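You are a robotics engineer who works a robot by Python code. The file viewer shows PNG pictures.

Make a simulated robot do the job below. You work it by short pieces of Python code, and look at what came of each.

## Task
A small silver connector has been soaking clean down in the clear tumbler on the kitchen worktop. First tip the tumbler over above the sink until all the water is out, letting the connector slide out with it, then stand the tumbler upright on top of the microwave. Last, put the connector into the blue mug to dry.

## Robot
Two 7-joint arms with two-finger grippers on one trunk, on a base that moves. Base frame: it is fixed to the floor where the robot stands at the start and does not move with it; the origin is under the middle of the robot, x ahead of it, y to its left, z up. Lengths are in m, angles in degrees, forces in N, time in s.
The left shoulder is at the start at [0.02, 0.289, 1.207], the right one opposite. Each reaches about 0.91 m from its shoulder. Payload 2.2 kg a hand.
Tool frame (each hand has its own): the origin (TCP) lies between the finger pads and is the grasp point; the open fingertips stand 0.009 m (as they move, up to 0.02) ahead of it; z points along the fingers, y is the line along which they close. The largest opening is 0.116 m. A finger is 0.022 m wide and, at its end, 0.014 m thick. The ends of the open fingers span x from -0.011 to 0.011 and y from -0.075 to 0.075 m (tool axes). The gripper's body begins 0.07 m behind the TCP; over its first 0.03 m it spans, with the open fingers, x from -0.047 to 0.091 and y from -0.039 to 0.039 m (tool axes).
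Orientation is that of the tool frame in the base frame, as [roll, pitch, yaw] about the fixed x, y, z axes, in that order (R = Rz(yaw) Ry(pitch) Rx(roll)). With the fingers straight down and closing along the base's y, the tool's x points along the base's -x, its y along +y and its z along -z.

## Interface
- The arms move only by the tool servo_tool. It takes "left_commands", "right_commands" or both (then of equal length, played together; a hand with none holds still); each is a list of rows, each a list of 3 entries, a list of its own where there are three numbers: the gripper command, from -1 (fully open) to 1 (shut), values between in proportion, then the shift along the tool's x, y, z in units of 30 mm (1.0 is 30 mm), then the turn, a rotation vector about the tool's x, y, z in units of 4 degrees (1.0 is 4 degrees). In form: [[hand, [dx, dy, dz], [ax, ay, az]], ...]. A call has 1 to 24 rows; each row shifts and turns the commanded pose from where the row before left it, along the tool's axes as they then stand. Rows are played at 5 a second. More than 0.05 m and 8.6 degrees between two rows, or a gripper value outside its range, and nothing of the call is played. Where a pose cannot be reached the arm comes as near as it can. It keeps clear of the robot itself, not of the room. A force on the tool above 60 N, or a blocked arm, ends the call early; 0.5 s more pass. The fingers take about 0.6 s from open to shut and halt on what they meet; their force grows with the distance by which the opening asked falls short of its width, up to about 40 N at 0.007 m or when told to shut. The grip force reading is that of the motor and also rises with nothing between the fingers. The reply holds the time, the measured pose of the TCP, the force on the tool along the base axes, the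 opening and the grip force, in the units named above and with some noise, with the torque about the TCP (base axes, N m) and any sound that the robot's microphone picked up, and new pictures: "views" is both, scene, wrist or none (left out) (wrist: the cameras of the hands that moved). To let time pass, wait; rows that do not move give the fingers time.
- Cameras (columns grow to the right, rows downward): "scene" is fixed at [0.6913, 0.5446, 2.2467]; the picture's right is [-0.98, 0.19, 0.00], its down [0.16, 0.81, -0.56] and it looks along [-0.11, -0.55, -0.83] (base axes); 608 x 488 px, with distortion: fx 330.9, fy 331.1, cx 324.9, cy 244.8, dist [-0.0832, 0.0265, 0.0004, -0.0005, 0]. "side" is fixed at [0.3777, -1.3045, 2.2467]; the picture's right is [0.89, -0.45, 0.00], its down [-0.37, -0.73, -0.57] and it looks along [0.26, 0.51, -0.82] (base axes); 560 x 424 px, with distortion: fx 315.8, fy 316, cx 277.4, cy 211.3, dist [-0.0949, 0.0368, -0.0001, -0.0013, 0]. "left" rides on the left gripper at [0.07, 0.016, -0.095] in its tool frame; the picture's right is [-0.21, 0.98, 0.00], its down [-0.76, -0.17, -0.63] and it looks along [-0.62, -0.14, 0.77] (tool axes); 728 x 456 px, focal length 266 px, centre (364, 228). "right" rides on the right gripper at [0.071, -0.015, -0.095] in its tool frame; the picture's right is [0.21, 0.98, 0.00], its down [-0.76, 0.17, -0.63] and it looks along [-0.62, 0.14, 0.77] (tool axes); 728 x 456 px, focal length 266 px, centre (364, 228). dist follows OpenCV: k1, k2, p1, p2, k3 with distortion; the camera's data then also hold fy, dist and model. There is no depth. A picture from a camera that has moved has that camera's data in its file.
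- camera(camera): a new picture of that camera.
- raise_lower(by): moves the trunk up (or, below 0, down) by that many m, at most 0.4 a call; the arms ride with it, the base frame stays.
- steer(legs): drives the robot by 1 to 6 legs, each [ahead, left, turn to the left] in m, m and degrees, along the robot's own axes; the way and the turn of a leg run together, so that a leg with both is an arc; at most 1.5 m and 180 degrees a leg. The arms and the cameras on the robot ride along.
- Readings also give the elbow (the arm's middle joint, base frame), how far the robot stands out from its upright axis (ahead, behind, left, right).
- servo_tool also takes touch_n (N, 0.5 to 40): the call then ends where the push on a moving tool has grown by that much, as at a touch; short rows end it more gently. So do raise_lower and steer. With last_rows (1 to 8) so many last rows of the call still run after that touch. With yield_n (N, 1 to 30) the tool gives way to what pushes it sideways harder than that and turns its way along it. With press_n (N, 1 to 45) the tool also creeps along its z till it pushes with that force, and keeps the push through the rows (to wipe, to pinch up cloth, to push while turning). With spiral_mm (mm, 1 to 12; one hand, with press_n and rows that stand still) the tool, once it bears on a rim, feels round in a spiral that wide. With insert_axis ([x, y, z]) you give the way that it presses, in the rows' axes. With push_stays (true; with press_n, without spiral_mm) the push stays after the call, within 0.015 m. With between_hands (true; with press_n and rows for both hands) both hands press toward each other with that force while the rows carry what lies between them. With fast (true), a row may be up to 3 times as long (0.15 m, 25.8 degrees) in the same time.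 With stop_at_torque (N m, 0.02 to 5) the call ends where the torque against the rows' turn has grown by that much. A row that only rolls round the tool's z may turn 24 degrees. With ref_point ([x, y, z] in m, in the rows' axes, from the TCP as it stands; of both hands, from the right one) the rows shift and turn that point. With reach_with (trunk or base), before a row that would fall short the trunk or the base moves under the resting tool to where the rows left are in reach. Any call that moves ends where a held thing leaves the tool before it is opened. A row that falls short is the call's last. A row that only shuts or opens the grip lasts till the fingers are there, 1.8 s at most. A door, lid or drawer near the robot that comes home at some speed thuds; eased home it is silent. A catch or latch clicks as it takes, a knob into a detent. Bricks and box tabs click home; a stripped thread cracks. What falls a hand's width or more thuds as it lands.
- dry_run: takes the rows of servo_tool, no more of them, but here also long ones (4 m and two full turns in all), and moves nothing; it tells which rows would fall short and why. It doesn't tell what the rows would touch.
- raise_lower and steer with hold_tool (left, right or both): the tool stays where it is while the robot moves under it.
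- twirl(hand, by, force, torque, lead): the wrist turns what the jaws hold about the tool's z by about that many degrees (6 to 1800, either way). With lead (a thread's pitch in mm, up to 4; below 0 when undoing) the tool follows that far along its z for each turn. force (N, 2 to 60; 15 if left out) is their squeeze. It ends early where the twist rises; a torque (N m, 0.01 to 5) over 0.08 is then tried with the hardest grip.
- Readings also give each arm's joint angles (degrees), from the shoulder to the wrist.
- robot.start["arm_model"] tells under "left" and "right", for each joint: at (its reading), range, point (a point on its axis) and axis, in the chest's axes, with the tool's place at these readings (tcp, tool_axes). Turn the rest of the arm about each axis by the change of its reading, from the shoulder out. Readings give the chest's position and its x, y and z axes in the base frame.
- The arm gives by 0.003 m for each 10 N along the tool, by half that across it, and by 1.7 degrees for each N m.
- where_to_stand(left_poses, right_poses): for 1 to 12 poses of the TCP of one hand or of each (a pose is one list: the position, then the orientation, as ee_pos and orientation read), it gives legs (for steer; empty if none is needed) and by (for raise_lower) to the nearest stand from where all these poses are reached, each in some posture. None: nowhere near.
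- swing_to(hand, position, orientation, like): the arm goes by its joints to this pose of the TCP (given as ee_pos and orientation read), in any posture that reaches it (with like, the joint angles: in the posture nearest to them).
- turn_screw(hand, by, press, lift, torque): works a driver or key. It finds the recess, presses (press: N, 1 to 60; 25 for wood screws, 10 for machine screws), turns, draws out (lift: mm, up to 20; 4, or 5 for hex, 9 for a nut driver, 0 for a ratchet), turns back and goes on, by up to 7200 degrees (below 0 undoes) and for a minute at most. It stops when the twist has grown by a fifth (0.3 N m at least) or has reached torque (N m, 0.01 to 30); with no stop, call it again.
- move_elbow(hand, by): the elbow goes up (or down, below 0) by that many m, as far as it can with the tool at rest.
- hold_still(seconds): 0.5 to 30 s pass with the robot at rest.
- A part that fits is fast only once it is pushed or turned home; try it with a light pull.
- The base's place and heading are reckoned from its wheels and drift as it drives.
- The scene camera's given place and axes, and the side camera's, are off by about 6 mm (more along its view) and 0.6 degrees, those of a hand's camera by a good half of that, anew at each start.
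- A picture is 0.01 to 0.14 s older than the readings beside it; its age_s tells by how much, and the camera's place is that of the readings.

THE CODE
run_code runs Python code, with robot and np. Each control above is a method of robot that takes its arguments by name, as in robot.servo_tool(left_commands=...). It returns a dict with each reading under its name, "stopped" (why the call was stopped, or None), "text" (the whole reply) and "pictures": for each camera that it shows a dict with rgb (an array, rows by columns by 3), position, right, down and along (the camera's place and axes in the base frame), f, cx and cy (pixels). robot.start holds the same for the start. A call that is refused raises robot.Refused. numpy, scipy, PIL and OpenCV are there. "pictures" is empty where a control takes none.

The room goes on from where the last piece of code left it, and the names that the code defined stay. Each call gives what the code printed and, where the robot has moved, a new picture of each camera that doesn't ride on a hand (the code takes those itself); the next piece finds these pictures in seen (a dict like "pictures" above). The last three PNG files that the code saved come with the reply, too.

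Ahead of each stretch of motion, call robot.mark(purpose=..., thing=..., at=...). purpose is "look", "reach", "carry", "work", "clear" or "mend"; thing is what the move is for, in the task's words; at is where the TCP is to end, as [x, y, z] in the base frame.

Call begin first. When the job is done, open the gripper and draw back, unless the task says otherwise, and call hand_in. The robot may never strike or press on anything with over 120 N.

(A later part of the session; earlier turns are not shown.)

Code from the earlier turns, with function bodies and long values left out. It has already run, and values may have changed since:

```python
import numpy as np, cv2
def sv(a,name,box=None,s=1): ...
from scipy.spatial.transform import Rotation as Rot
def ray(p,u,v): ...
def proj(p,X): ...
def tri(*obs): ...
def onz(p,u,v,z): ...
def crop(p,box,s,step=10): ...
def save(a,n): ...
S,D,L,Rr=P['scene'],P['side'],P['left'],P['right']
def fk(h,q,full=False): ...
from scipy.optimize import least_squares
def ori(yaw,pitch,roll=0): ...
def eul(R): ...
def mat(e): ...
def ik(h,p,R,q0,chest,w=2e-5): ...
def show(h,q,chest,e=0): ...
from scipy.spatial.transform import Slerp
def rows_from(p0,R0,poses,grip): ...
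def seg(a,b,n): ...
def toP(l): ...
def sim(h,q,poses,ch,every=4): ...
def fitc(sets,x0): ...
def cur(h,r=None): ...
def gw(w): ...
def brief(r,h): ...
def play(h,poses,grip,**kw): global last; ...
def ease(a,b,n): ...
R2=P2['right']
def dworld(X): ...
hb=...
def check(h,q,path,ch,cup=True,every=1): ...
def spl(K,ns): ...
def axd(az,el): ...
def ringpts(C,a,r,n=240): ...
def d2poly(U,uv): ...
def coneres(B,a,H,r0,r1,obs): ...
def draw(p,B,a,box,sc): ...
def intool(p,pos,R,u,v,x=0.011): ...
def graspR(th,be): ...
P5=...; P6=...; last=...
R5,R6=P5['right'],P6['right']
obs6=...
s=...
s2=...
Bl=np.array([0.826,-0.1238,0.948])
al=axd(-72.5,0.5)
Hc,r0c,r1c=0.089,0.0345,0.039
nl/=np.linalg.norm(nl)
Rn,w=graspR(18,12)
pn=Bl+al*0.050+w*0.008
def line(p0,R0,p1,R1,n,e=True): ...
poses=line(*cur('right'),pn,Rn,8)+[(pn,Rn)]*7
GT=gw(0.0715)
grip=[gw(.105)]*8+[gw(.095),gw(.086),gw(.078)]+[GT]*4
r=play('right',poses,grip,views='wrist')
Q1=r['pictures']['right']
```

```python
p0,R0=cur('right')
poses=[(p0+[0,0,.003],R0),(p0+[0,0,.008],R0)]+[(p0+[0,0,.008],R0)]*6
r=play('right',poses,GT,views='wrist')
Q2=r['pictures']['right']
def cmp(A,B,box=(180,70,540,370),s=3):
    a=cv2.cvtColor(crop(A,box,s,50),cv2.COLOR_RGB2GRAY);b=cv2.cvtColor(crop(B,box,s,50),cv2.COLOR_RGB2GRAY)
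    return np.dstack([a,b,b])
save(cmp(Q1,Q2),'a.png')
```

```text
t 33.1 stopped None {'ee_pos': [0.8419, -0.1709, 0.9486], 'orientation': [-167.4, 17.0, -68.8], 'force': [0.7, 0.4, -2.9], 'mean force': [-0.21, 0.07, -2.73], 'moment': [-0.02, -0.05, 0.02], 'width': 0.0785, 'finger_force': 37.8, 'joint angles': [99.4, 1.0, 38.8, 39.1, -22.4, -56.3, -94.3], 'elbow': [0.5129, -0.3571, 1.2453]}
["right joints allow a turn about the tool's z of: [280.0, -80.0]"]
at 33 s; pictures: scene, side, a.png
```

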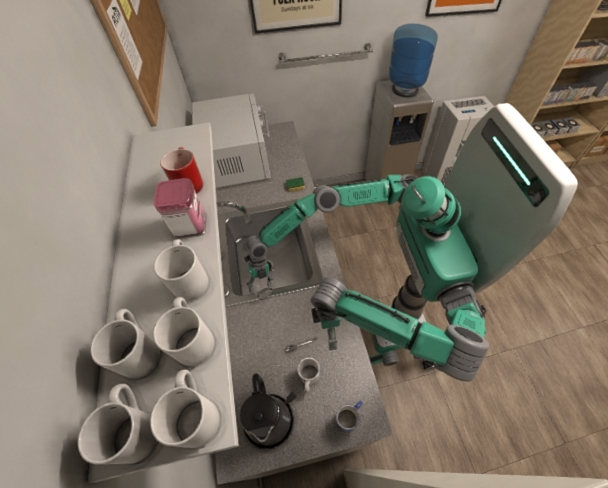

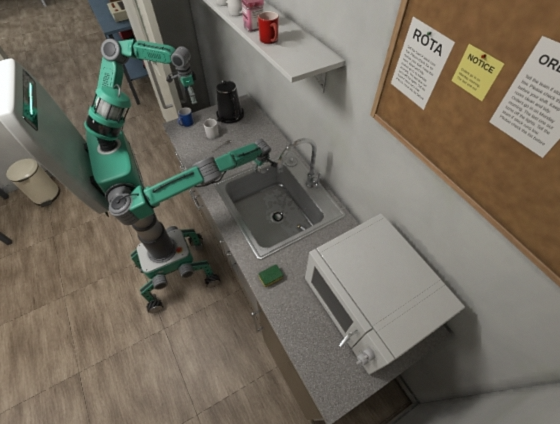

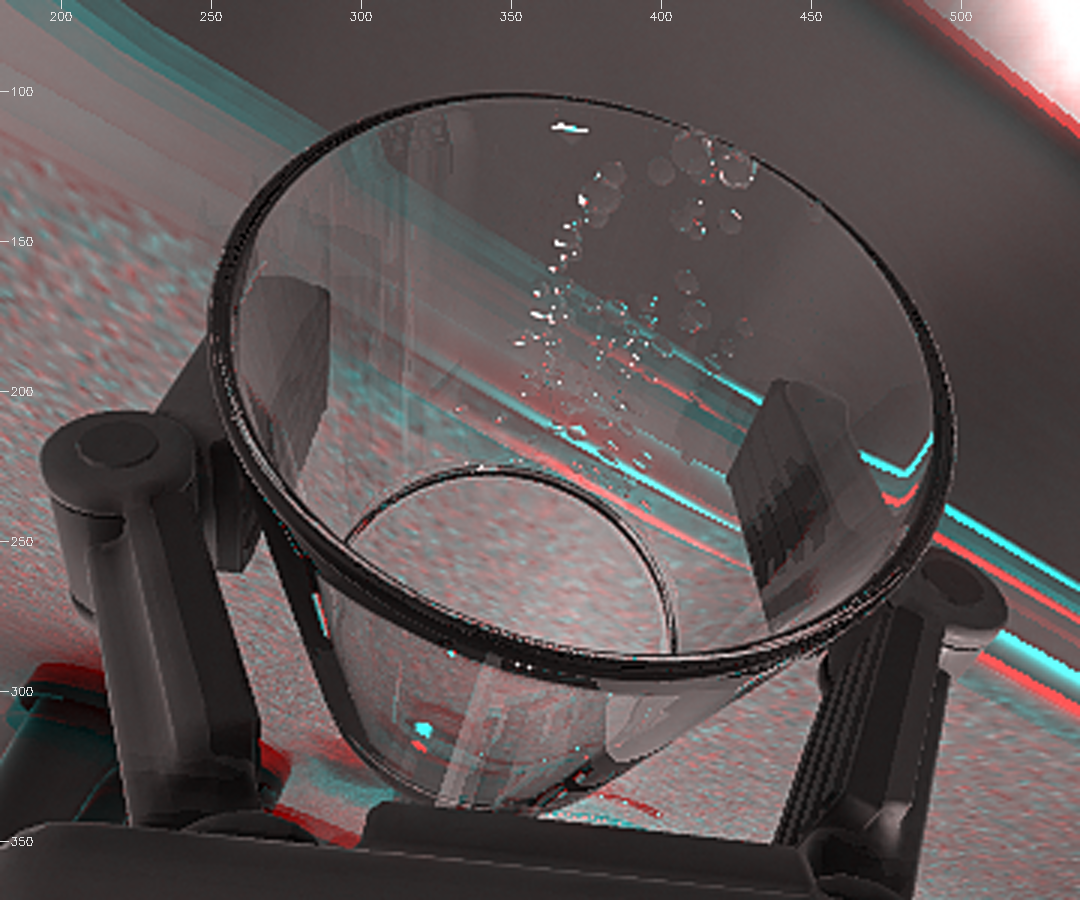

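```python
pq2,Rq2=cur('right')
obsQ=[(Q2,'rim',[(248.7,175),(262,138),(300,110),(350,100.3),(410,112),(460,143),(492,185),(498.5,220),(480,265),(440,289),(400,295),(350,290),(300,270),(262,225)]),
      (Q2,'side',[(275,268),(292,310),(420,309),(390,327)]),(Q2,'base',[(305,327),(325,337)])]
s=least_squares(lambda x:coneres(np.array(x[:3]),axd(x[3]*100,x[4]*100),Hc,r0c,r1c+.0005,obsQ),[*(Bl+[0,0,.008]),-.725,.005],x_scale=.01,loss='soft_l1')
print(s.x.round(4),s.fun.round(1))
aT=Rq2.T@axd(s.x[3]*100,s.x[4]*100);BT=Rq2.T@(s.x[:3]-pq2);print(aT,BT,np.degrees(np.arcsin(-aT[2])))
save(draw(Q2,s.x[:3],axd(s.x[3]*100,s.x[4]*100),np.array((200,70,540,370)),3),'a.png')
print('conn',onz(R5,535,341,.747),onz(R5,525,338,.747),onz(R5,550,346,.747))
save(crop(R5,(500,310,590,380),10,10),'b.png')
```

```text
[ 0.8246 -0.1223  0.9573 -0.7114  0.0018] [0.5 0.1 0.  0.6 0.2 0.8 0.  0.1 0.2 0.6 1.3 0.4 3.5 0.8 1.  0.5 2.2 1.6
 0.1 1.9]
[ 0.95457708 -0.02461303 -0.29694577] [-5.19010064e-02  8.95986455e-05  6.87292221e-03] 17.274251026626438
conn [ 0.9083 -0.5217  0.747 ] [ 0.8969 -0.5017  0.747 ] [ 0.9248 -0.5524  0.747 ]
at 33 s; pictures: a.png, b.png
```

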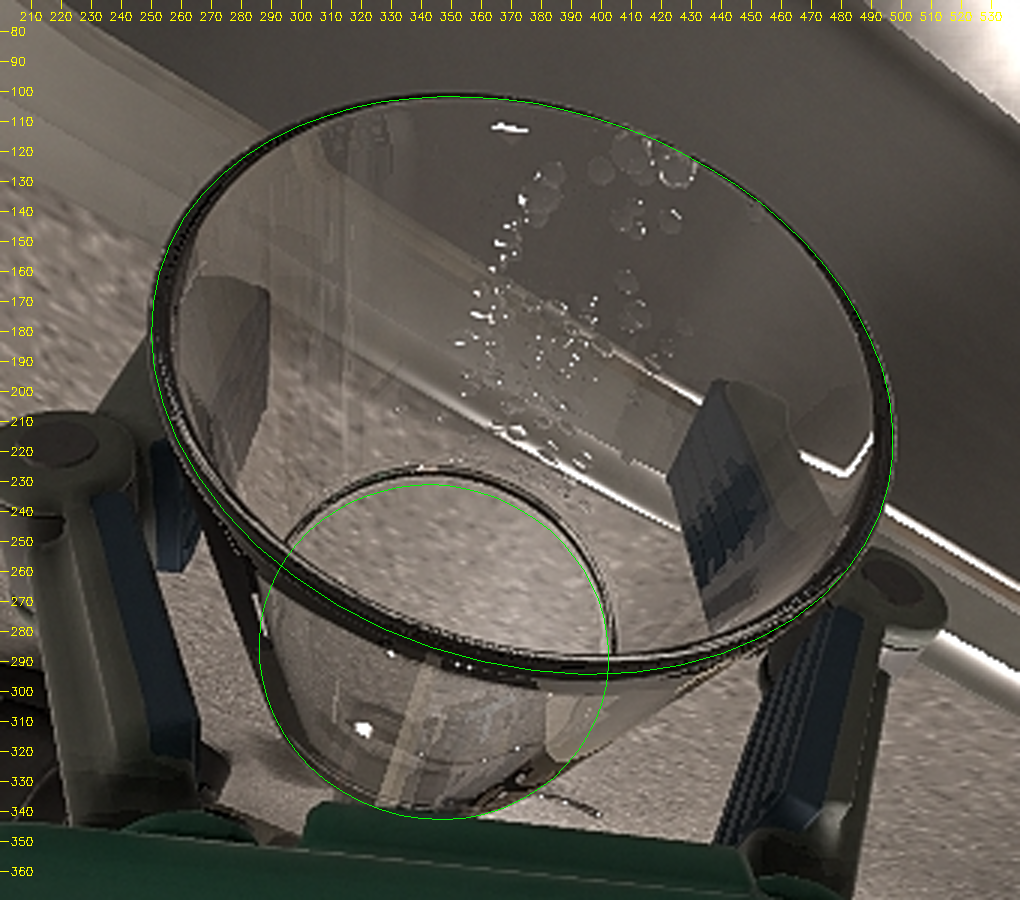

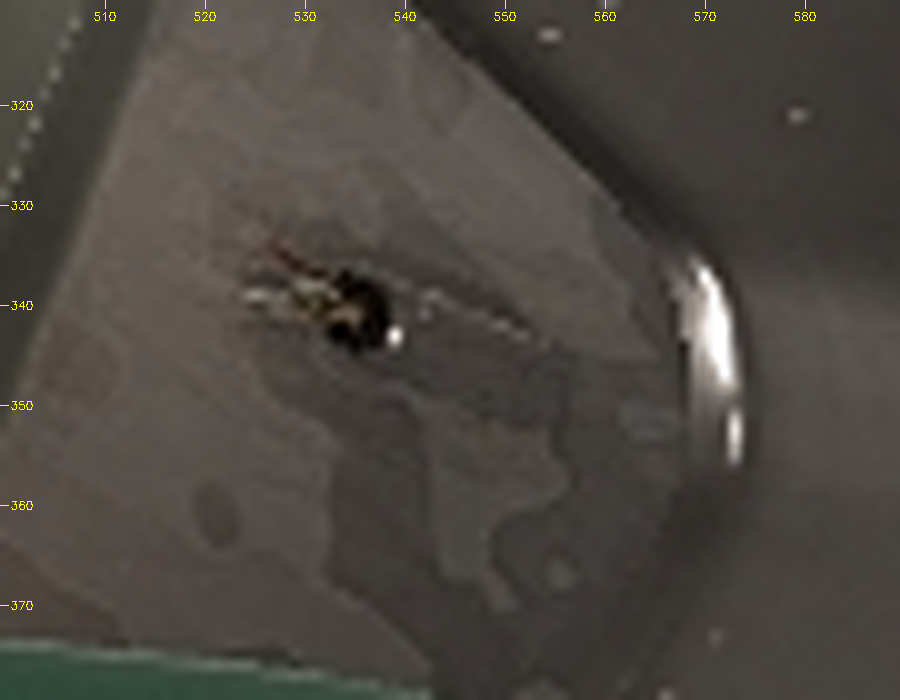

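```python
for z in (0,0.1): print('cab bottom',z,onz(Rr,293,67.5,z),onz(Rr,389,85,z),onz(Rr,484,98,z))
print('door gap top',onz(Rr,247,104,.865),onz(Rr,405,133,.865))
print('door handle',tri((Rr,232,79),(R2,330,45)),tri((Rr,272,87),(R2,370,50)))
thH=17.5
def cupR(az,tilt,be):
    az,tilt,be,th=np.radians([az,tilt,be,thH])
    d=np.array([np.cos(az),np.sin(az),0]);a=d*np.sin(tilt)+np.array([0,0,1.])*np.cos(tilt)
    n=np.cross([0,0,1.],d);u=np.cross(a,n);w=n*np.sin(be)-u*np.cos(be)
    z=-a*np.sin(th)+w*np.cos(th);x=a*np.cos(th)+w*np.sin(th)
    return np.stack([x,np.cross(z,x),z],1)
def toC(l): return [(v[:3],cupR(*v[3:])) for v in l]
cupT=np.vstack([ringpts(BT+aT*Hc,aT,.04,36),ringpts(BT,aT,.035,36)])
def check2(h,q,poses,ch,cup=True,every=1):
    q=np.array(q,float)
    for i,(p,R) in enumerate(poses):
        q,e=ik(h,p,R,q,ch)
        _,_,pts,ax=fk(h,q,True);w=pts[5]+ch;el=pts[3]+ch
        fa=dworld(np.array([w+(el-w)*t for t in np.linspace(0,1,12)])).min()
        ha=dworld(np.array([p+(w-p)*t for t in np.linspace(.6,1,6)])).min()
        C=cupT@R.T+p;a=R@aT;lip=C[:36][np.argmin(C[:36,2])]
        if i%every==every-1: print(i,np.round(q).astype(int),'e%.3f'%e,'fore %.3f handax %.3f body %.3f'%(fa,ha,dworld(hb@R.T+p).min()),('cup %.3f tilt %.0f'%(dworld(C).min(),np.degrees(np.arccos(np.clip(a[2],-1,1)))),lip.round(3)) if cup else '',w.round(2))
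    return q
print(Rot.from_matrix(cupR(-72.5,90,12).T@Rq2).as_rotvec(degrees=True))
ch=np.array(last['chest position'])
KP=[np.r_[pq2,-72.5,90,12],[0.832,-0.195,0.98,-76,93,12],[0.775,-0.265,0.98,-92,112,12],[0.765,-0.275,0.975,-95,130,12]]
pathP=spl(KP,[4,7,5])
KR=[KP[-1],[0.73,-0.31,1.04,-92,80,12],[0.675,-0.45,1.19,-82,20,15],[0.665,-0.62,1.25,-75,0,20]]
pathR=spl(KR,[8,9,7])
q=check2('right',last['right_joint angles'],toC(pathP+pathR),ch,every=2)
print(robot.dry_run(right_commands=rows_from(*cur('right'),toC((pathP+pathR)[1::2]),GT))['text'])
```

```text
cab bottom 0 [ 0.5637 -0.4526  0.    ] [ 0.5388 -0.0014  0.    ] [0.4942 0.4692 0.    ]
cab bottom 0.1 [ 0.545 -0.433  0.1  ] [ 0.5218 -0.0137  0.1   ] [0.4804 0.4238 0.1   ]
door gap top [ 0.4828 -0.3671  0.865 ] [ 0.4709 -0.0507  0.865 ]
door handle (array([ 0.4964, -0.4622,  0.6807]), [0.0039, 0.0039]) (array([ 0.4899, -0.3686,  0.6798]), [0.0003, 0.0003])
[0.05057755 0.1136594  0.02421516]
1 [101   3  39  41 -22 -57 -94] e0.000 fore 0.134 handax 0.135 body 0.028 ('cup 0.027 tilt 91', array([ 0.849, -0.215,  0.933])) [ 0.82 -0.25  1.16]
3 [104   6  39  47 -21 -54 -92] e0.000 fore 0.116 handax 0.116 body 0.047 ('cup 0.045 tilt 93', array([ 0.841, -0.23 ,  0.947])) [ 0.81 -0.28  1.17]
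5 [107  12  39  57 -20 -49 -90] e0.000 fore 0.096 handax 0.096 body 0.049 ('cup 0.048 tilt 97', array([ 0.824, -0.248,  0.945])) [ 0.79 -0.31  1.17]
7 [109  20  39  68 -18 -41 -87] e0.000 fore 0.087 handax 0.087 body 0.038 ('cup 0.054 tilt 102', array([ 0.8  , -0.27 ,  0.942])) [ 0.76 -0.34  1.16]
9 [110  27  41  76 -16 -35 -88] e0.000 fore 0.100 handax 0.098 body 0.054 ('cup 0.065 tilt 109', array([ 0.78 , -0.285,  0.939])) [ 0.74 -0.38  1.14]
11 [107  33  45  79 -14 -33 -91] e0.000 fore 0.112 handax 0.103 body 0.064 ('cup 0.075 tilt 116', array([ 0.771, -0.288,  0.935])) [ 0.72 -0.41  1.13]
13 [101  39  53  80  -9 -32 -98] e0.000 fore 0.125 handax 0.112 body 0.071 ('cup 0.083 tilt 125', array([ 0.766, -0.286,  0.93 ])) [ 0.71 -0.43  1.1 ]
15 [  97   42   57   80   -7  -33 -101] e0.000 fore 0.134 handax 0.119 body 0.074 ('cup 0.087 tilt 130', array([ 0.764, -0.284,  0.927])) [ 0.71 -0.44  1.08]
17 [102  40  52  82 -10 -32 -97] e0.000 fore 0.132 handax 0.116 body 0.074 ('cup 0.089 tilt 125', array([ 0.76 , -0.291,  0.934])) [ 0.71 -0.44  1.1 ]
19 [115  33  38  86 -16 -30 -86] e0.000 fore 0.133 handax 0.119 body 0.074 ('cup 0.094 tilt 111', array([ 0.751, -0.309,  0.954])) [ 0.7  -0.41  1.15]
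21 [127  22  26  89 -20 -32 -76] e0.000 fore 0.145 handax 0.133 body 0.071 ('cup 0.098 tilt 95', array([ 0.739, -0.331,  0.983])) [ 0.7  -0.37  1.2 ]
23 [134  12  18  90 -24 -36 -70] e0.000 fore 0.169 handax 0.148 body 0.076 ('cup 0.091 tilt 80', array([ 0.729, -0.352,  1.016])) [ 0.69 -0.34  1.24]
25 [139   3  13  92 -28 -41 -67] e0.000 fore 0.199 handax 0.164 body 0.077 ('cup 0.086 tilt 66', array([ 0.718, -0.376,  1.055])) [ 0.68 -0.31  1.27]
27 [145  -5   8  95 -33 -44 -66] e0.000 fore 0.233 handax 0.184 body 0.069 ('cup 0.093 tilt 51', array([ 0.705, -0.406,  1.104])) [ 0.66 -0.29  1.29]
29 [150 -12   3 100 -40 -45 -65] e0.000 fore 0.260 handax 0.202 body 0.075 ('cup 0.105 tilt 36', array([ 0.693, -0.44 ,  1.155])) [ 0.63 -0.28  1.31]
31 [153 -18  -2 105 -47 -42 -65] e0.000 fore 0.277 handax 0.216 body 0.089 ('cup 0.125 tilt 24', array([ 0.685, -0.474,  1.198])) [ 0.61 -0.29  1.31]
33 [154 -21  -9 109 -56 -35 -63] e0.000 fore 0.282 handax 0.226 body 0.107 ('cup 0.141 tilt 16', array([ 0.681, -0.513,  1.229])) [ 0.59 -0.32  1.31]
35 [153 -23 -19 114 -74 -26 -52] e0.000 fore 0.289 handax 0.243 body 0.146 ('cup 0.173 tilt 8', array([ 0.679, -0.57 ,  1.257])) [ 0.57 -0.37  1.31]
37 [ 153  -18  -25  116 -105  -25  -31] e0.000 fore 0.304 handax 0.270 body 0.186 ('cup 0.215 tilt 3', array([ 0.695, -0.612,  1.279])) [ 0.56 -0.43  1.31]
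39 [ 154  -13  -25  116 -117  -28  -25] e0.000 fore 0.314 handax 0.284 body 0.205 ('cup 0.212 tilt 1', array([ 0.698, -0.594,  1.286])) [ 0.55 -0.46  1.31]
every row is in reach
at 33 s; pictures: scene, side
```

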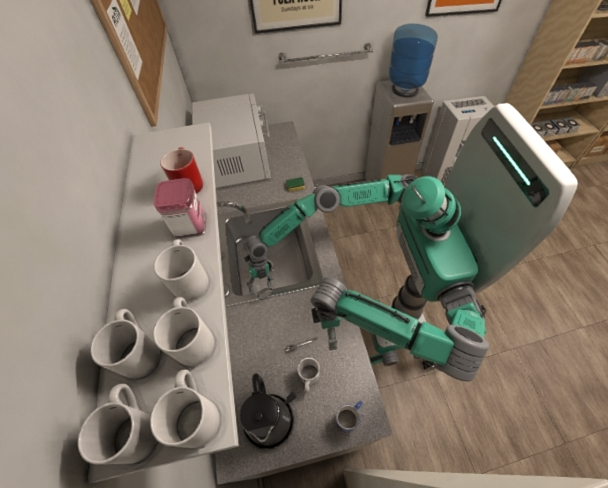

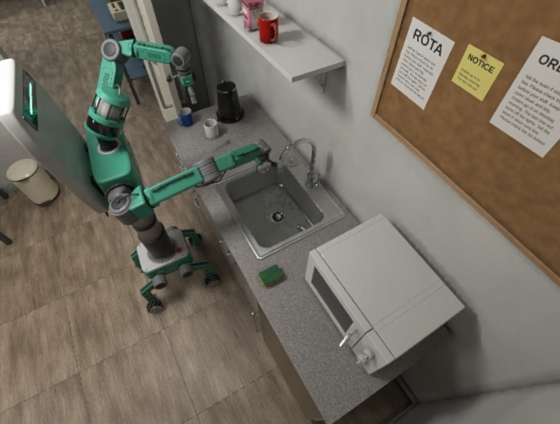

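```python
KP=[np.r_[pq2,-72.5,90,12],[0.815,-0.192,0.98,-79,93,13],[0.76,-0.255,0.98,-95,112,13],[0.755,-0.27,0.975,-97,130,12]]
pathP=spl(KP,[5,7,5])
check2('right',last['right_joint angles'],toC(pathP),ch,every=3)
robot.mark(purpose='work',thing='clear tumbler',at=[0.755,-0.27,0.975])
r=play('right',toC(pathP+[pathP[-1]]*7),GT,views='wrist')
Q3=r['pictures']['right']
save(cmp(Q2,Q3),'a.png');sv(Q3['rgb'],'b.png',None,2)
```

```text
2 [104   5  38  49 -22 -52 -90] e0.000 fore 0.136 handax 0.136 body 0.032 ('cup 0.032 tilt 91', array([ 0.839, -0.216,  0.937])) [ 0.8  -0.26  1.16]
5 [110  10  37  62 -21 -44 -85] e0.000 fore 0.125 handax 0.125 body 0.045 ('cup 0.046 tilt 94', array([ 0.814, -0.234,  0.946])) [ 0.78 -0.28  1.17]
8 [113  20  36  77 -19 -33 -82] e0.000 fore 0.118 handax 0.118 body 0.055 ('cup 0.053 tilt 102', array([ 0.78 , -0.26 ,  0.942])) [ 0.74 -0.33  1.16]
11 [112  30  40  85 -17 -26 -84] e0.000 fore 0.132 handax 0.126 body 0.067 ('cup 0.066 tilt 112', array([ 0.759, -0.278,  0.937])) [ 0.7  -0.38  1.14]
14 [102  41  53  85 -12 -27 -94] e0.000 fore 0.142 handax 0.129 body 0.074 ('cup 0.080 tilt 125', array([ 0.755, -0.28 ,  0.93 ])) [ 0.7  -0.42  1.1 ]
t 38.8 stopped None {'ee_pos': [0.7556, -0.2694, 0.9756], 'orientation': [-163.4, 57.1, -90.5], 'force': [0.0, 0.1, -3.0], 'mean force': [0.16, 0.05, -2.61], 'moment': [-0.03, -0.01, 0.0], 'width': 0.0785, 'finger_force': 37.6, 'joint angles': [97.4, 43.1, 58.1, 84.9, -9.8, -28.1, -98.0], 'elbow': [0.4337, -0.5987, 1.228]}
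["right joints allow a turn about the tool's z of: [320.0, -100.0]"]
at 39 s; pictures: scene, side, a.png, b.png
```

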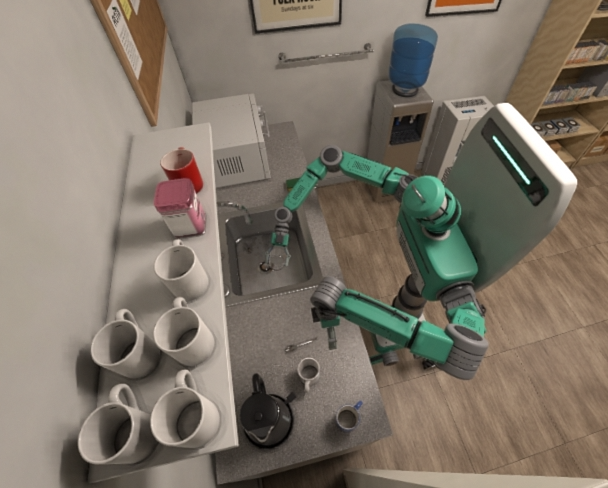

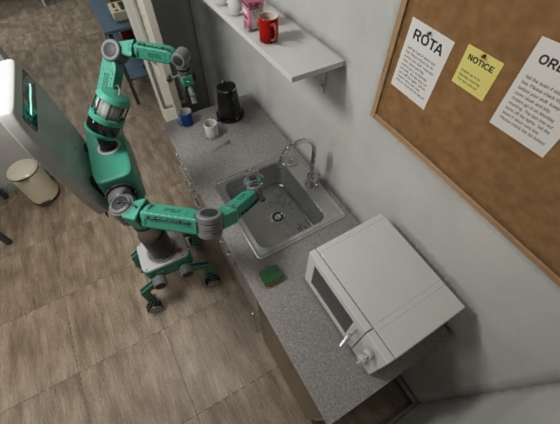

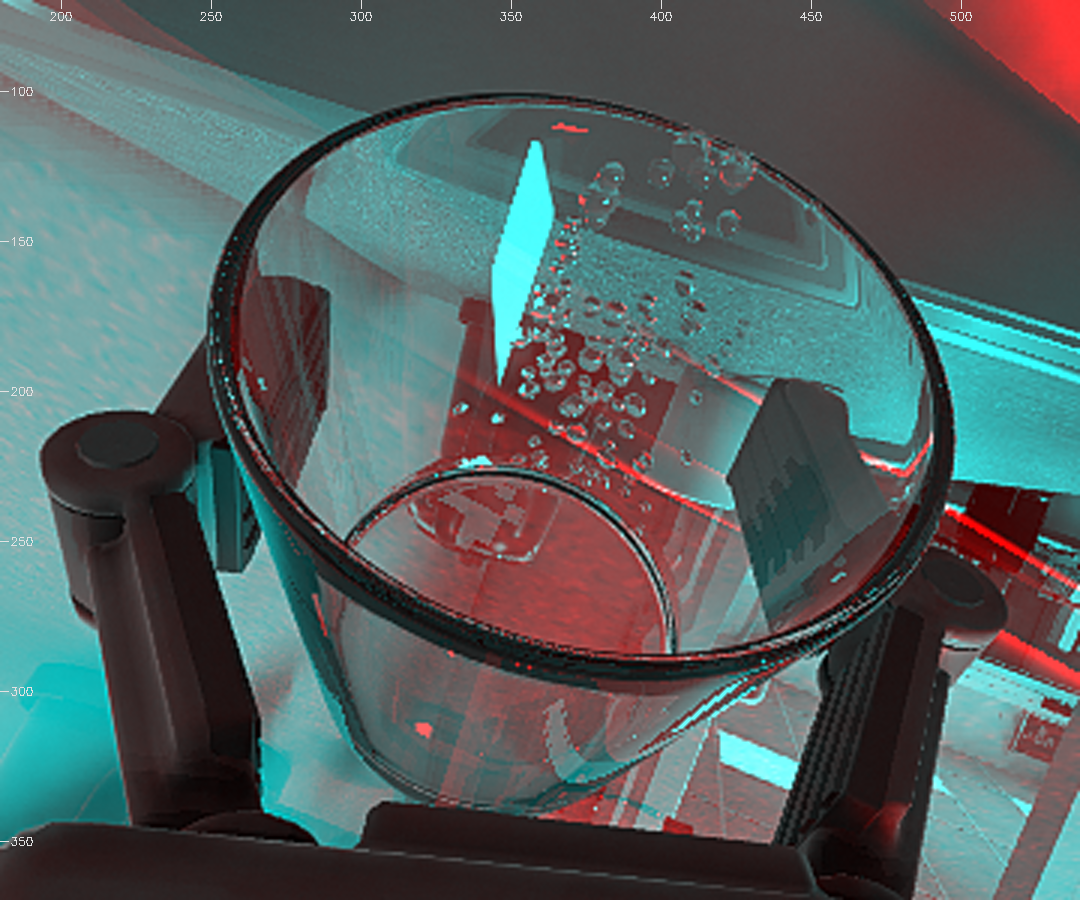

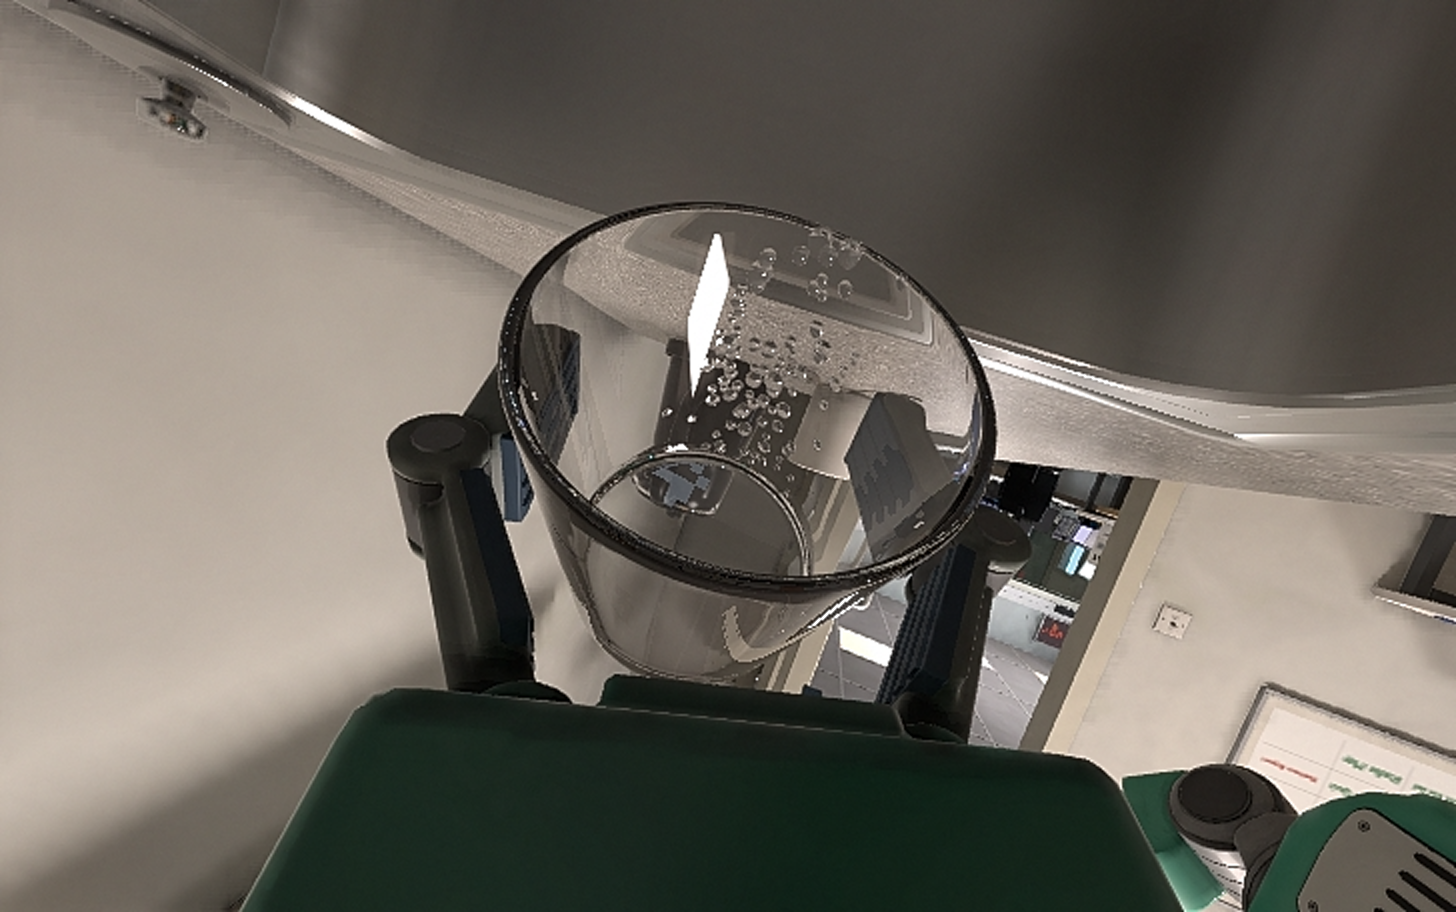

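```python
p3,R3m=cur('right')
KR=[np.r_[p3,-97,130,12],[0.71,-0.32,1.05,-95,82,12],[0.62,-0.52,1.20,-90,22,14],[0.51,-0.75,1.27,-88,0,18]]
pathR=spl(KR,[8,9,7])
ch=np.array(last['chest position'])
q=check2('right',last['right_joint angles'],toC(pathR),ch,every=3)
rows=rows_from(p3,R3m,toC(pathR),GT)
print(max(np.linalg.norm(x[1])*.03 for x in rows),max(np.linalg.norm(x[2])*4 for x in rows))
print(robot.dry_run(right_commands=rows)['text'])
# after the drive, in the turned chest frame
def inbase(poses,b):
    Rz=Rot.from_euler('z',b[2],degrees=True).as_matrix();o=np.array([b[0],b[1],0])
    return [(Rz.T@(p-o),Rz.T@R) for p,R in poses]
b1=[0.13,-0.272,20]
Rz=Rot.from_euler('z',20.3,degrees=True).as_matrix()
pa=Rz@(np.array([0.51,-0.75,1.27])-[0.1313,-0.0811,0])+[0.13,-0.272,0];print(pa)
pl=toC(spl([np.r_[pa,-68,0,18],[0.85,-0.965,1.25,-68,0,18],[0.85,-0.965,1.22,-68,0,18]],[8,3]))
q=sim('right',q,inbase(pl,b1),np.array([0.004,0.001,1.207]),every=3)
Cc=np.array([0.918,-0.541,0.75])
for phi in (15,25):
  for dz in (0,-0.08,-0.15):
    Rc=ori(-62,90-phi,180)
    (pp_,RR_),=inbase([(Cc,Rc)],b1);c0=np.array([0.004,0.001,1.207+dz])
    qq,e=ik('right',pp_,RR_,np.array([90,20,35,40,-20,-60,80.]),c0);print(phi,dz,end=' ');show('right',qq,c0,e)
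```

```text
2 [110  39  45  89 -15 -26 -88] e0.000 fore 0.148 handax 0.130 body 0.087 ('cup 0.092 tilt 119', array([ 0.744, -0.296,  0.945])) [ 0.69 -0.42  1.13]
5 [129  24  25  94 -21 -29 -73] e0.000 fore 0.164 handax 0.148 body 0.077 ('cup 0.106 tilt 97', array([ 0.722, -0.335,  0.99 ])) [ 0.68 -0.38  1.21]
8 [140   9  14  97 -25 -36 -66] e0.000 fore 0.200 handax 0.170 body 0.086 ('cup 0.101 tilt 75', array([ 0.699, -0.376,  1.043])) [ 0.66 -0.34  1.27]
11 [149  -2   6 100 -33 -44 -64] e0.000 fore 0.242 handax 0.196 body 0.088 ('cup 0.122 tilt 53', array([ 0.674, -0.438,  1.112])) [ 0.64 -0.32  1.31]
14 [155 -11  -3 108 -43 -44 -64] e0.000 fore 0.277 handax 0.231 body 0.131 ('cup 0.160 tilt 32', array([ 0.644, -0.512,  1.185])) [ 0.6  -0.34  1.33]
17 [159 -17 -15 117 -57 -36 -62] e0.000 fore 0.314 handax 0.283 body 0.203 ('cup 0.229 tilt 18', array([ 0.607, -0.593,  1.239])) [ 0.55 -0.39  1.33]
20 [ 159  -15  -34  126 -101  -25  -35] e0.000 fore 0.392 handax 0.381 body 0.227 ('cup 0.231 tilt 6', array([ 0.555, -0.712,  1.286])) [ 0.48 -0.5   1.33]
23 [ 165   -2  -39  127 -127  -34  -26] e0.000 fore 0.423 handax 0.365 body 0.209 ('cup 0.222 tilt 1', array([ 0.548, -0.734,  1.306])) [ 0.44 -0.56  1.33]
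0.05035197463133251 7.990318662247451
every row is in reach
[ 0.7172438  -0.76796938  1.27      ]
[ 161    7  -43  115 -131  -31  -28] err 0.0000 elbow [ 0.16 -0.35  1.54] wrist [ 0.333 -0.554  1.329]
[ 152   21  -47   93 -132  -22  -32] err 0.0000 elbow [ 0.19 -0.44  1.49] wrist [ 0.363 -0.675  1.321]
[ 148   26  -47   85 -132  -21  -33] err 0.0000 elbow [ 0.21 -0.47  1.47] wrist [ 0.372 -0.711  1.303]
15 0 [ 80  19  18  26 -36 -51  81] err 0.0000 elbow [ 0.36 -0.4   1.12] wrist [ 0.641 -0.469  0.951]
15 -0.08 [ 96  22  13  45 -38 -49  86] err 0.0000 elbow [ 0.36 -0.42  1.13] wrist [ 0.641 -0.469  0.951]
15 -0.15 [106  23  11  53 -39 -52  86] err 0.0000 elbow [ 0.35 -0.42  1.12] wrist [ 0.641 -0.469  0.951]
25 0 [ 82  15   8  33 -42 -46  94] err 0.0000 elbow [ 0.37 -0.38  1.13] wrist [ 0.636 -0.435  0.938]
25 -0.08 [ 97  16   4  50 -43 -45  97] err 0.0000 elbow [ 0.37 -0.39  1.14] wrist [ 0.636 -0.435  0.938]
25 -0.15 [107  16   3  57 -43 -47  96] err 0.0000 elbow [ 0.36 -0.39  1.13] wrist [ 0.636 -0.435  0.938]
at 39 s; pictures: scene, side
```

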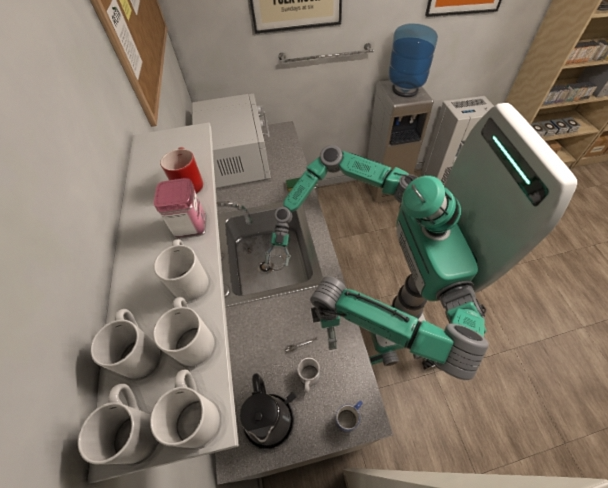

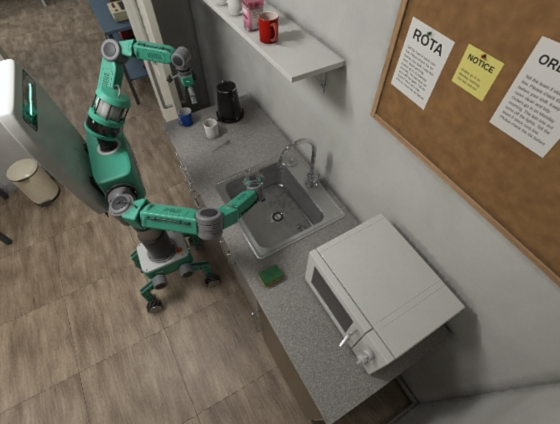

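```python
KR=[np.r_[p3,-97,130,12],[0.70,-0.345,1.07,-95,82,12],[0.625,-0.55,1.205,-90,22,14],[0.56,-0.73,1.26,-86,0,18]]
pathR=spl(KR,[7,9,8])
rows=rows_from(p3,R3m,toC(pathR),GT)
print(max(np.linalg.norm(x[1])*.03 for x in rows),max(np.linalg.norm(x[2])*4 for x in rows))
check2('right',last['right_joint angles'],toC(pathR),ch,every=4)
t=robot.dry_run(right_commands=rows)['text'];print(t)
if 'every row is in reach' in t:
    robot.mark(purpose='carry',thing='clear tumbler',at=[0.85,-0.965,1.22])
    r=play('right',toC(pathR),GT,views='wrist')
    Q4=r['pictures']['right']
    save(cmp(Q2,Q4),'a.png')
```

```text
0.03309718028361391 9.107716420232421
3 [123  33  32  93 -19 -28 -79] e0.000 fore 0.160 handax 0.141 body 0.071 ('cup 0.107 tilt 107', array([ 0.727, -0.327,  0.978])) [ 0.68 -0.41  1.18]
7 [144  13  13  99 -28 -39 -67] e0.000 fore 0.211 handax 0.175 body 0.077 ('cup 0.106 tilt 75', array([ 0.688, -0.405,  1.065])) [ 0.65 -0.37  1.29]
11 [154  -1   1 104 -39 -46 -66] e0.000 fore 0.259 handax 0.214 body 0.112 ('cup 0.142 tilt 45', array([ 0.657, -0.499,  1.156])) [ 0.62 -0.36  1.33]
15 [157 -11 -12 112 -56 -40 -63] e0.000 fore 0.295 handax 0.263 body 0.184 ('cup 0.209 tilt 22', array([ 0.626, -0.593,  1.228])) [ 0.58 -0.4   1.33]
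19 [154 -16 -33 120 -89 -23 -43] e0.000 fore 0.353 handax 0.343 body 0.219 ('cup 0.216 tilt 7', array([ 0.595, -0.696,  1.275])) [ 0.52 -0.48  1.33]
23 [ 158   -5  -35  122 -121  -32  -26] e0.000 fore 0.401 handax 0.340 body 0.186 ('cup 0.187 tilt 1', array([ 0.598, -0.713,  1.296])) [ 0.49 -0.55  1.32]
every row is in reach
Traceback (most recent call last):
  File "code31", line 10, in <module>
    r=play('right',toC(pathR),GT,views='wrist')
  File "code12", line 14, in play
    last=robot.servo_tool(**{h+'_commands':rows_from(p0,R0,poses,grip)},**kw)
Refused: row 5 steps farther than a row can; nothing moved
at 39 s; pictures: scene, side
```

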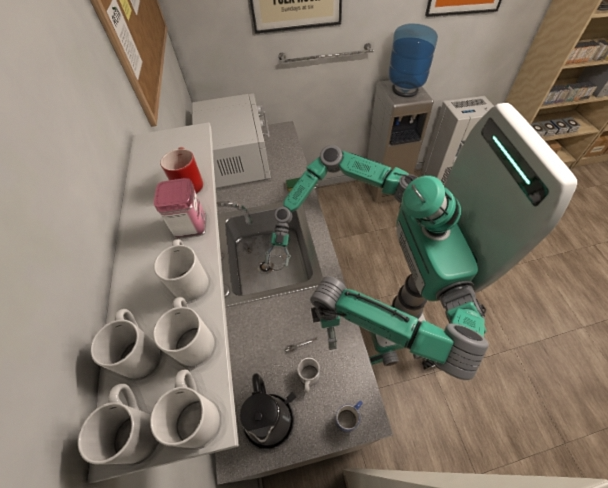

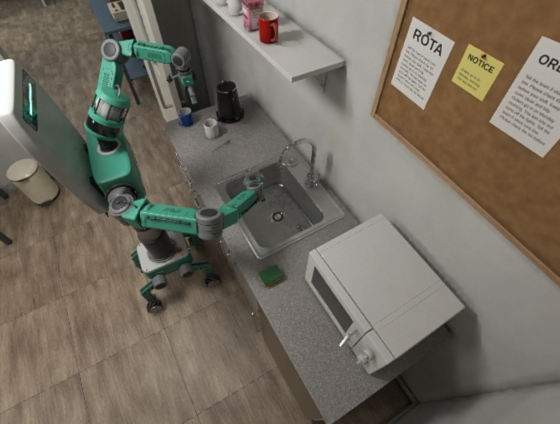

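```python
KR=[np.r_[p3,-97,130,12],[0.70,-0.345,1.07,-95,90,12],[0.625,-0.55,1.205,-90,30,14],[0.56,-0.73,1.26,-86,0,18]]
pathR=spl(KR,[7,9,8])
rows=rows_from(p3,R3m,toC(pathR),GT)
print(max(np.linalg.norm(x[1])*.03 for x in rows),max(np.linalg.norm(x[2])*4 for x in rows))
check2('right',last['right_joint angles'],toC(pathR),ch,every=4)
t=robot.dry_run(right_commands=rows)['text'];print(t)
if 'every row is in reach' in t:
    r=play('right',toC(pathR),GT,views='wrist')
    Q4=r['pictures']['right']
    save(cmp(Q2,Q4),'a.png')
```

```text
0.03309718028361391 7.572337157165908
3 [121  37  36  93 -18 -28 -82] e0.000 fore 0.162 handax 0.141 body 0.070 ('cup 0.108 tilt 112', array([ 0.727, -0.324,  0.976])) [ 0.67 -0.43  1.18]
7 [143  21  16  99 -27 -37 -70] e0.000 fore 0.210 handax 0.174 body 0.077 ('cup 0.106 tilt 83', array([ 0.689, -0.402,  1.058])) [ 0.65 -0.4   1.28]
11 [155   8   4 103 -38 -46 -68] e0.000 fore 0.263 handax 0.217 body 0.112 ('cup 0.142 tilt 55', array([ 0.657, -0.499,  1.147])) [ 0.62 -0.39  1.34]
15 [160  -2  -9 110 -54 -43 -67] e0.000 fore 0.303 handax 0.270 body 0.187 ('cup 0.206 tilt 30', array([ 0.626, -0.596,  1.222])) [ 0.58 -0.41  1.36]
19 [158 -11 -29 119 -86 -27 -49] e0.000 fore 0.358 handax 0.346 body 0.219 ('cup 0.219 tilt 10', array([ 0.588, -0.7  ,  1.273])) [ 0.52 -0.49  1.34]
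23 [ 160   -2  -33  122 -120  -35  -29] e0.000 fore 0.401 handax 0.340 body 0.186 ('cup 0.187 tilt 1', array([ 0.598, -0.713,  1.296])) [ 0.49 -0.55  1.32]
every row is in reach
t 43.9 stopped None {'ee_pos': [0.5556, -0.729, 1.2594], 'orientation': [-178.4, -72.5, -69.7], 'force': [0.9, 0.8, -2.8], 'moment': [0.02, -0.01, 0.01], 'width': 0.0785, 'finger_force': 37.2, 'joint angles': [158.3, -6.5, -37.3, 123.1, -123.5, -29.8, -22.1], 'elbow': [0.3041, -0.3481, 1.5415]}
["right joints allow a turn about the tool's z of: [210.0, -70.0]"]
at 44 s; pictures: scene, side, a.png
```

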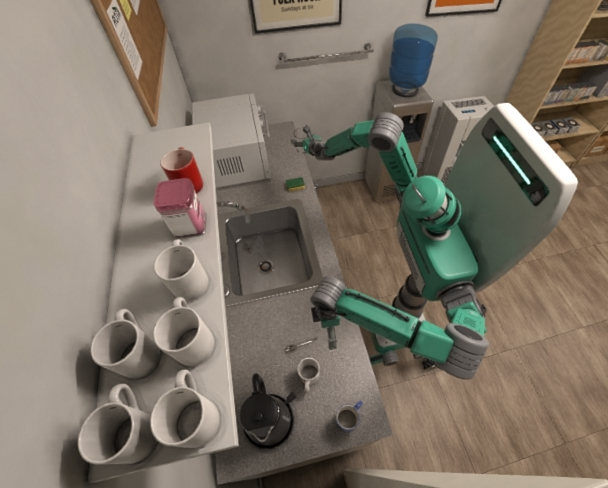

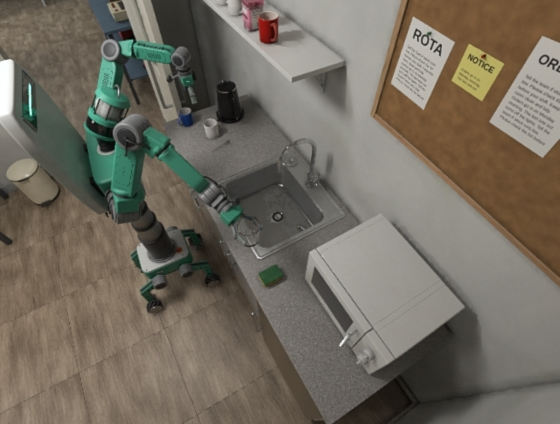

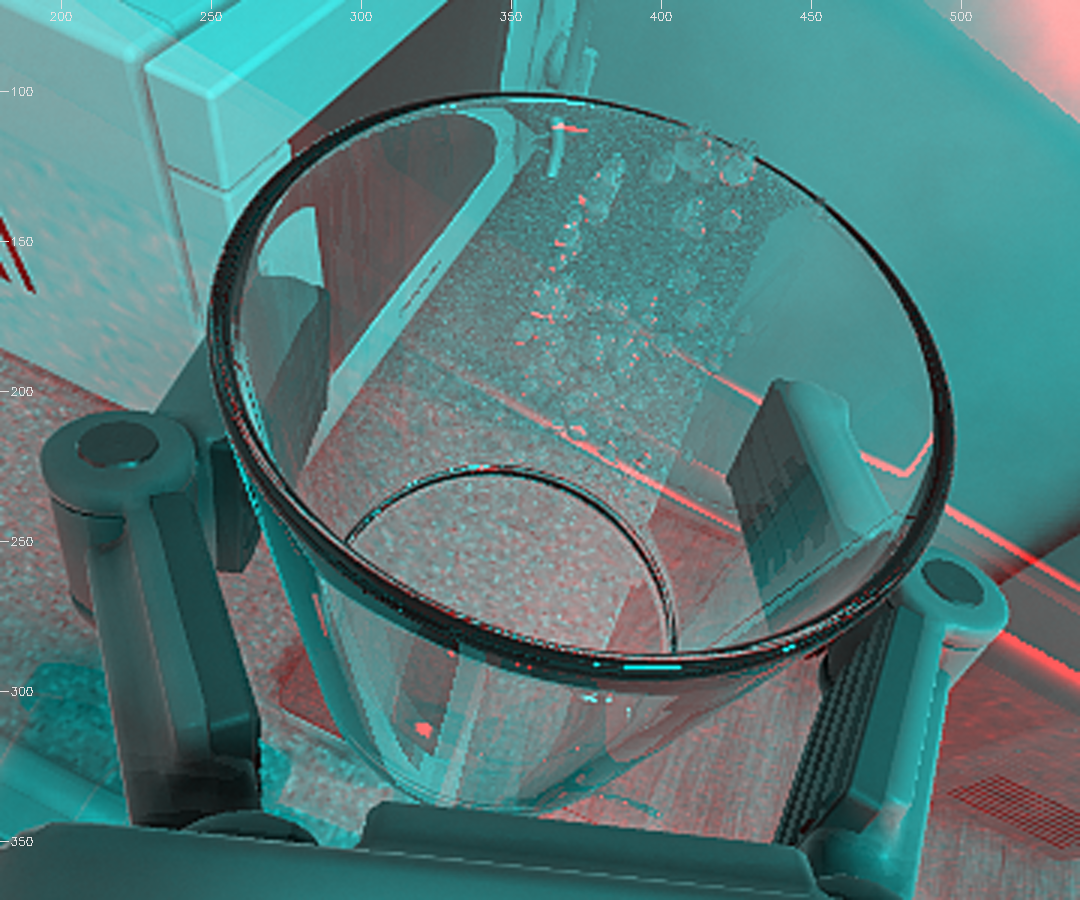

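```python
last=robot.steer(legs=[[-0.033,-0.19,20.3]]);brief(last,'right');print(last['robot x, y, heading'],last['stands out'],last['left_ee_pos'])
Q5=robot.camera(camera='right')['pictures']['right']
sv(Q5['rgb'],'a.png',None,2);sv(Q4['rgb'],'b.png',None,2)
```

```text
t 46.1 stopped None {'ee_pos': [0.7617, -0.7306, 1.2581], 'orientation': [-178.9, -72.7, -48.4], 'force': [0.8, 0.0, -2.2], 'moment': [-0.02, -0.03, 0.01], 'width': 0.0785, 'finger_force': 37.7, 'joint angles': [158.1, -6.5, -37.3, 122.9, -123.5, -30.0, -22.2], 'elbow': [0.3925, -0.457, 1.5377]}
[]
[0.1313, -0.273, 20.5] [0.539, 0.313, 0.539, 0.686] [0.495, 0.136, 1.2615]
at 46 s; pictures: scene, side, a.png, b.png
```

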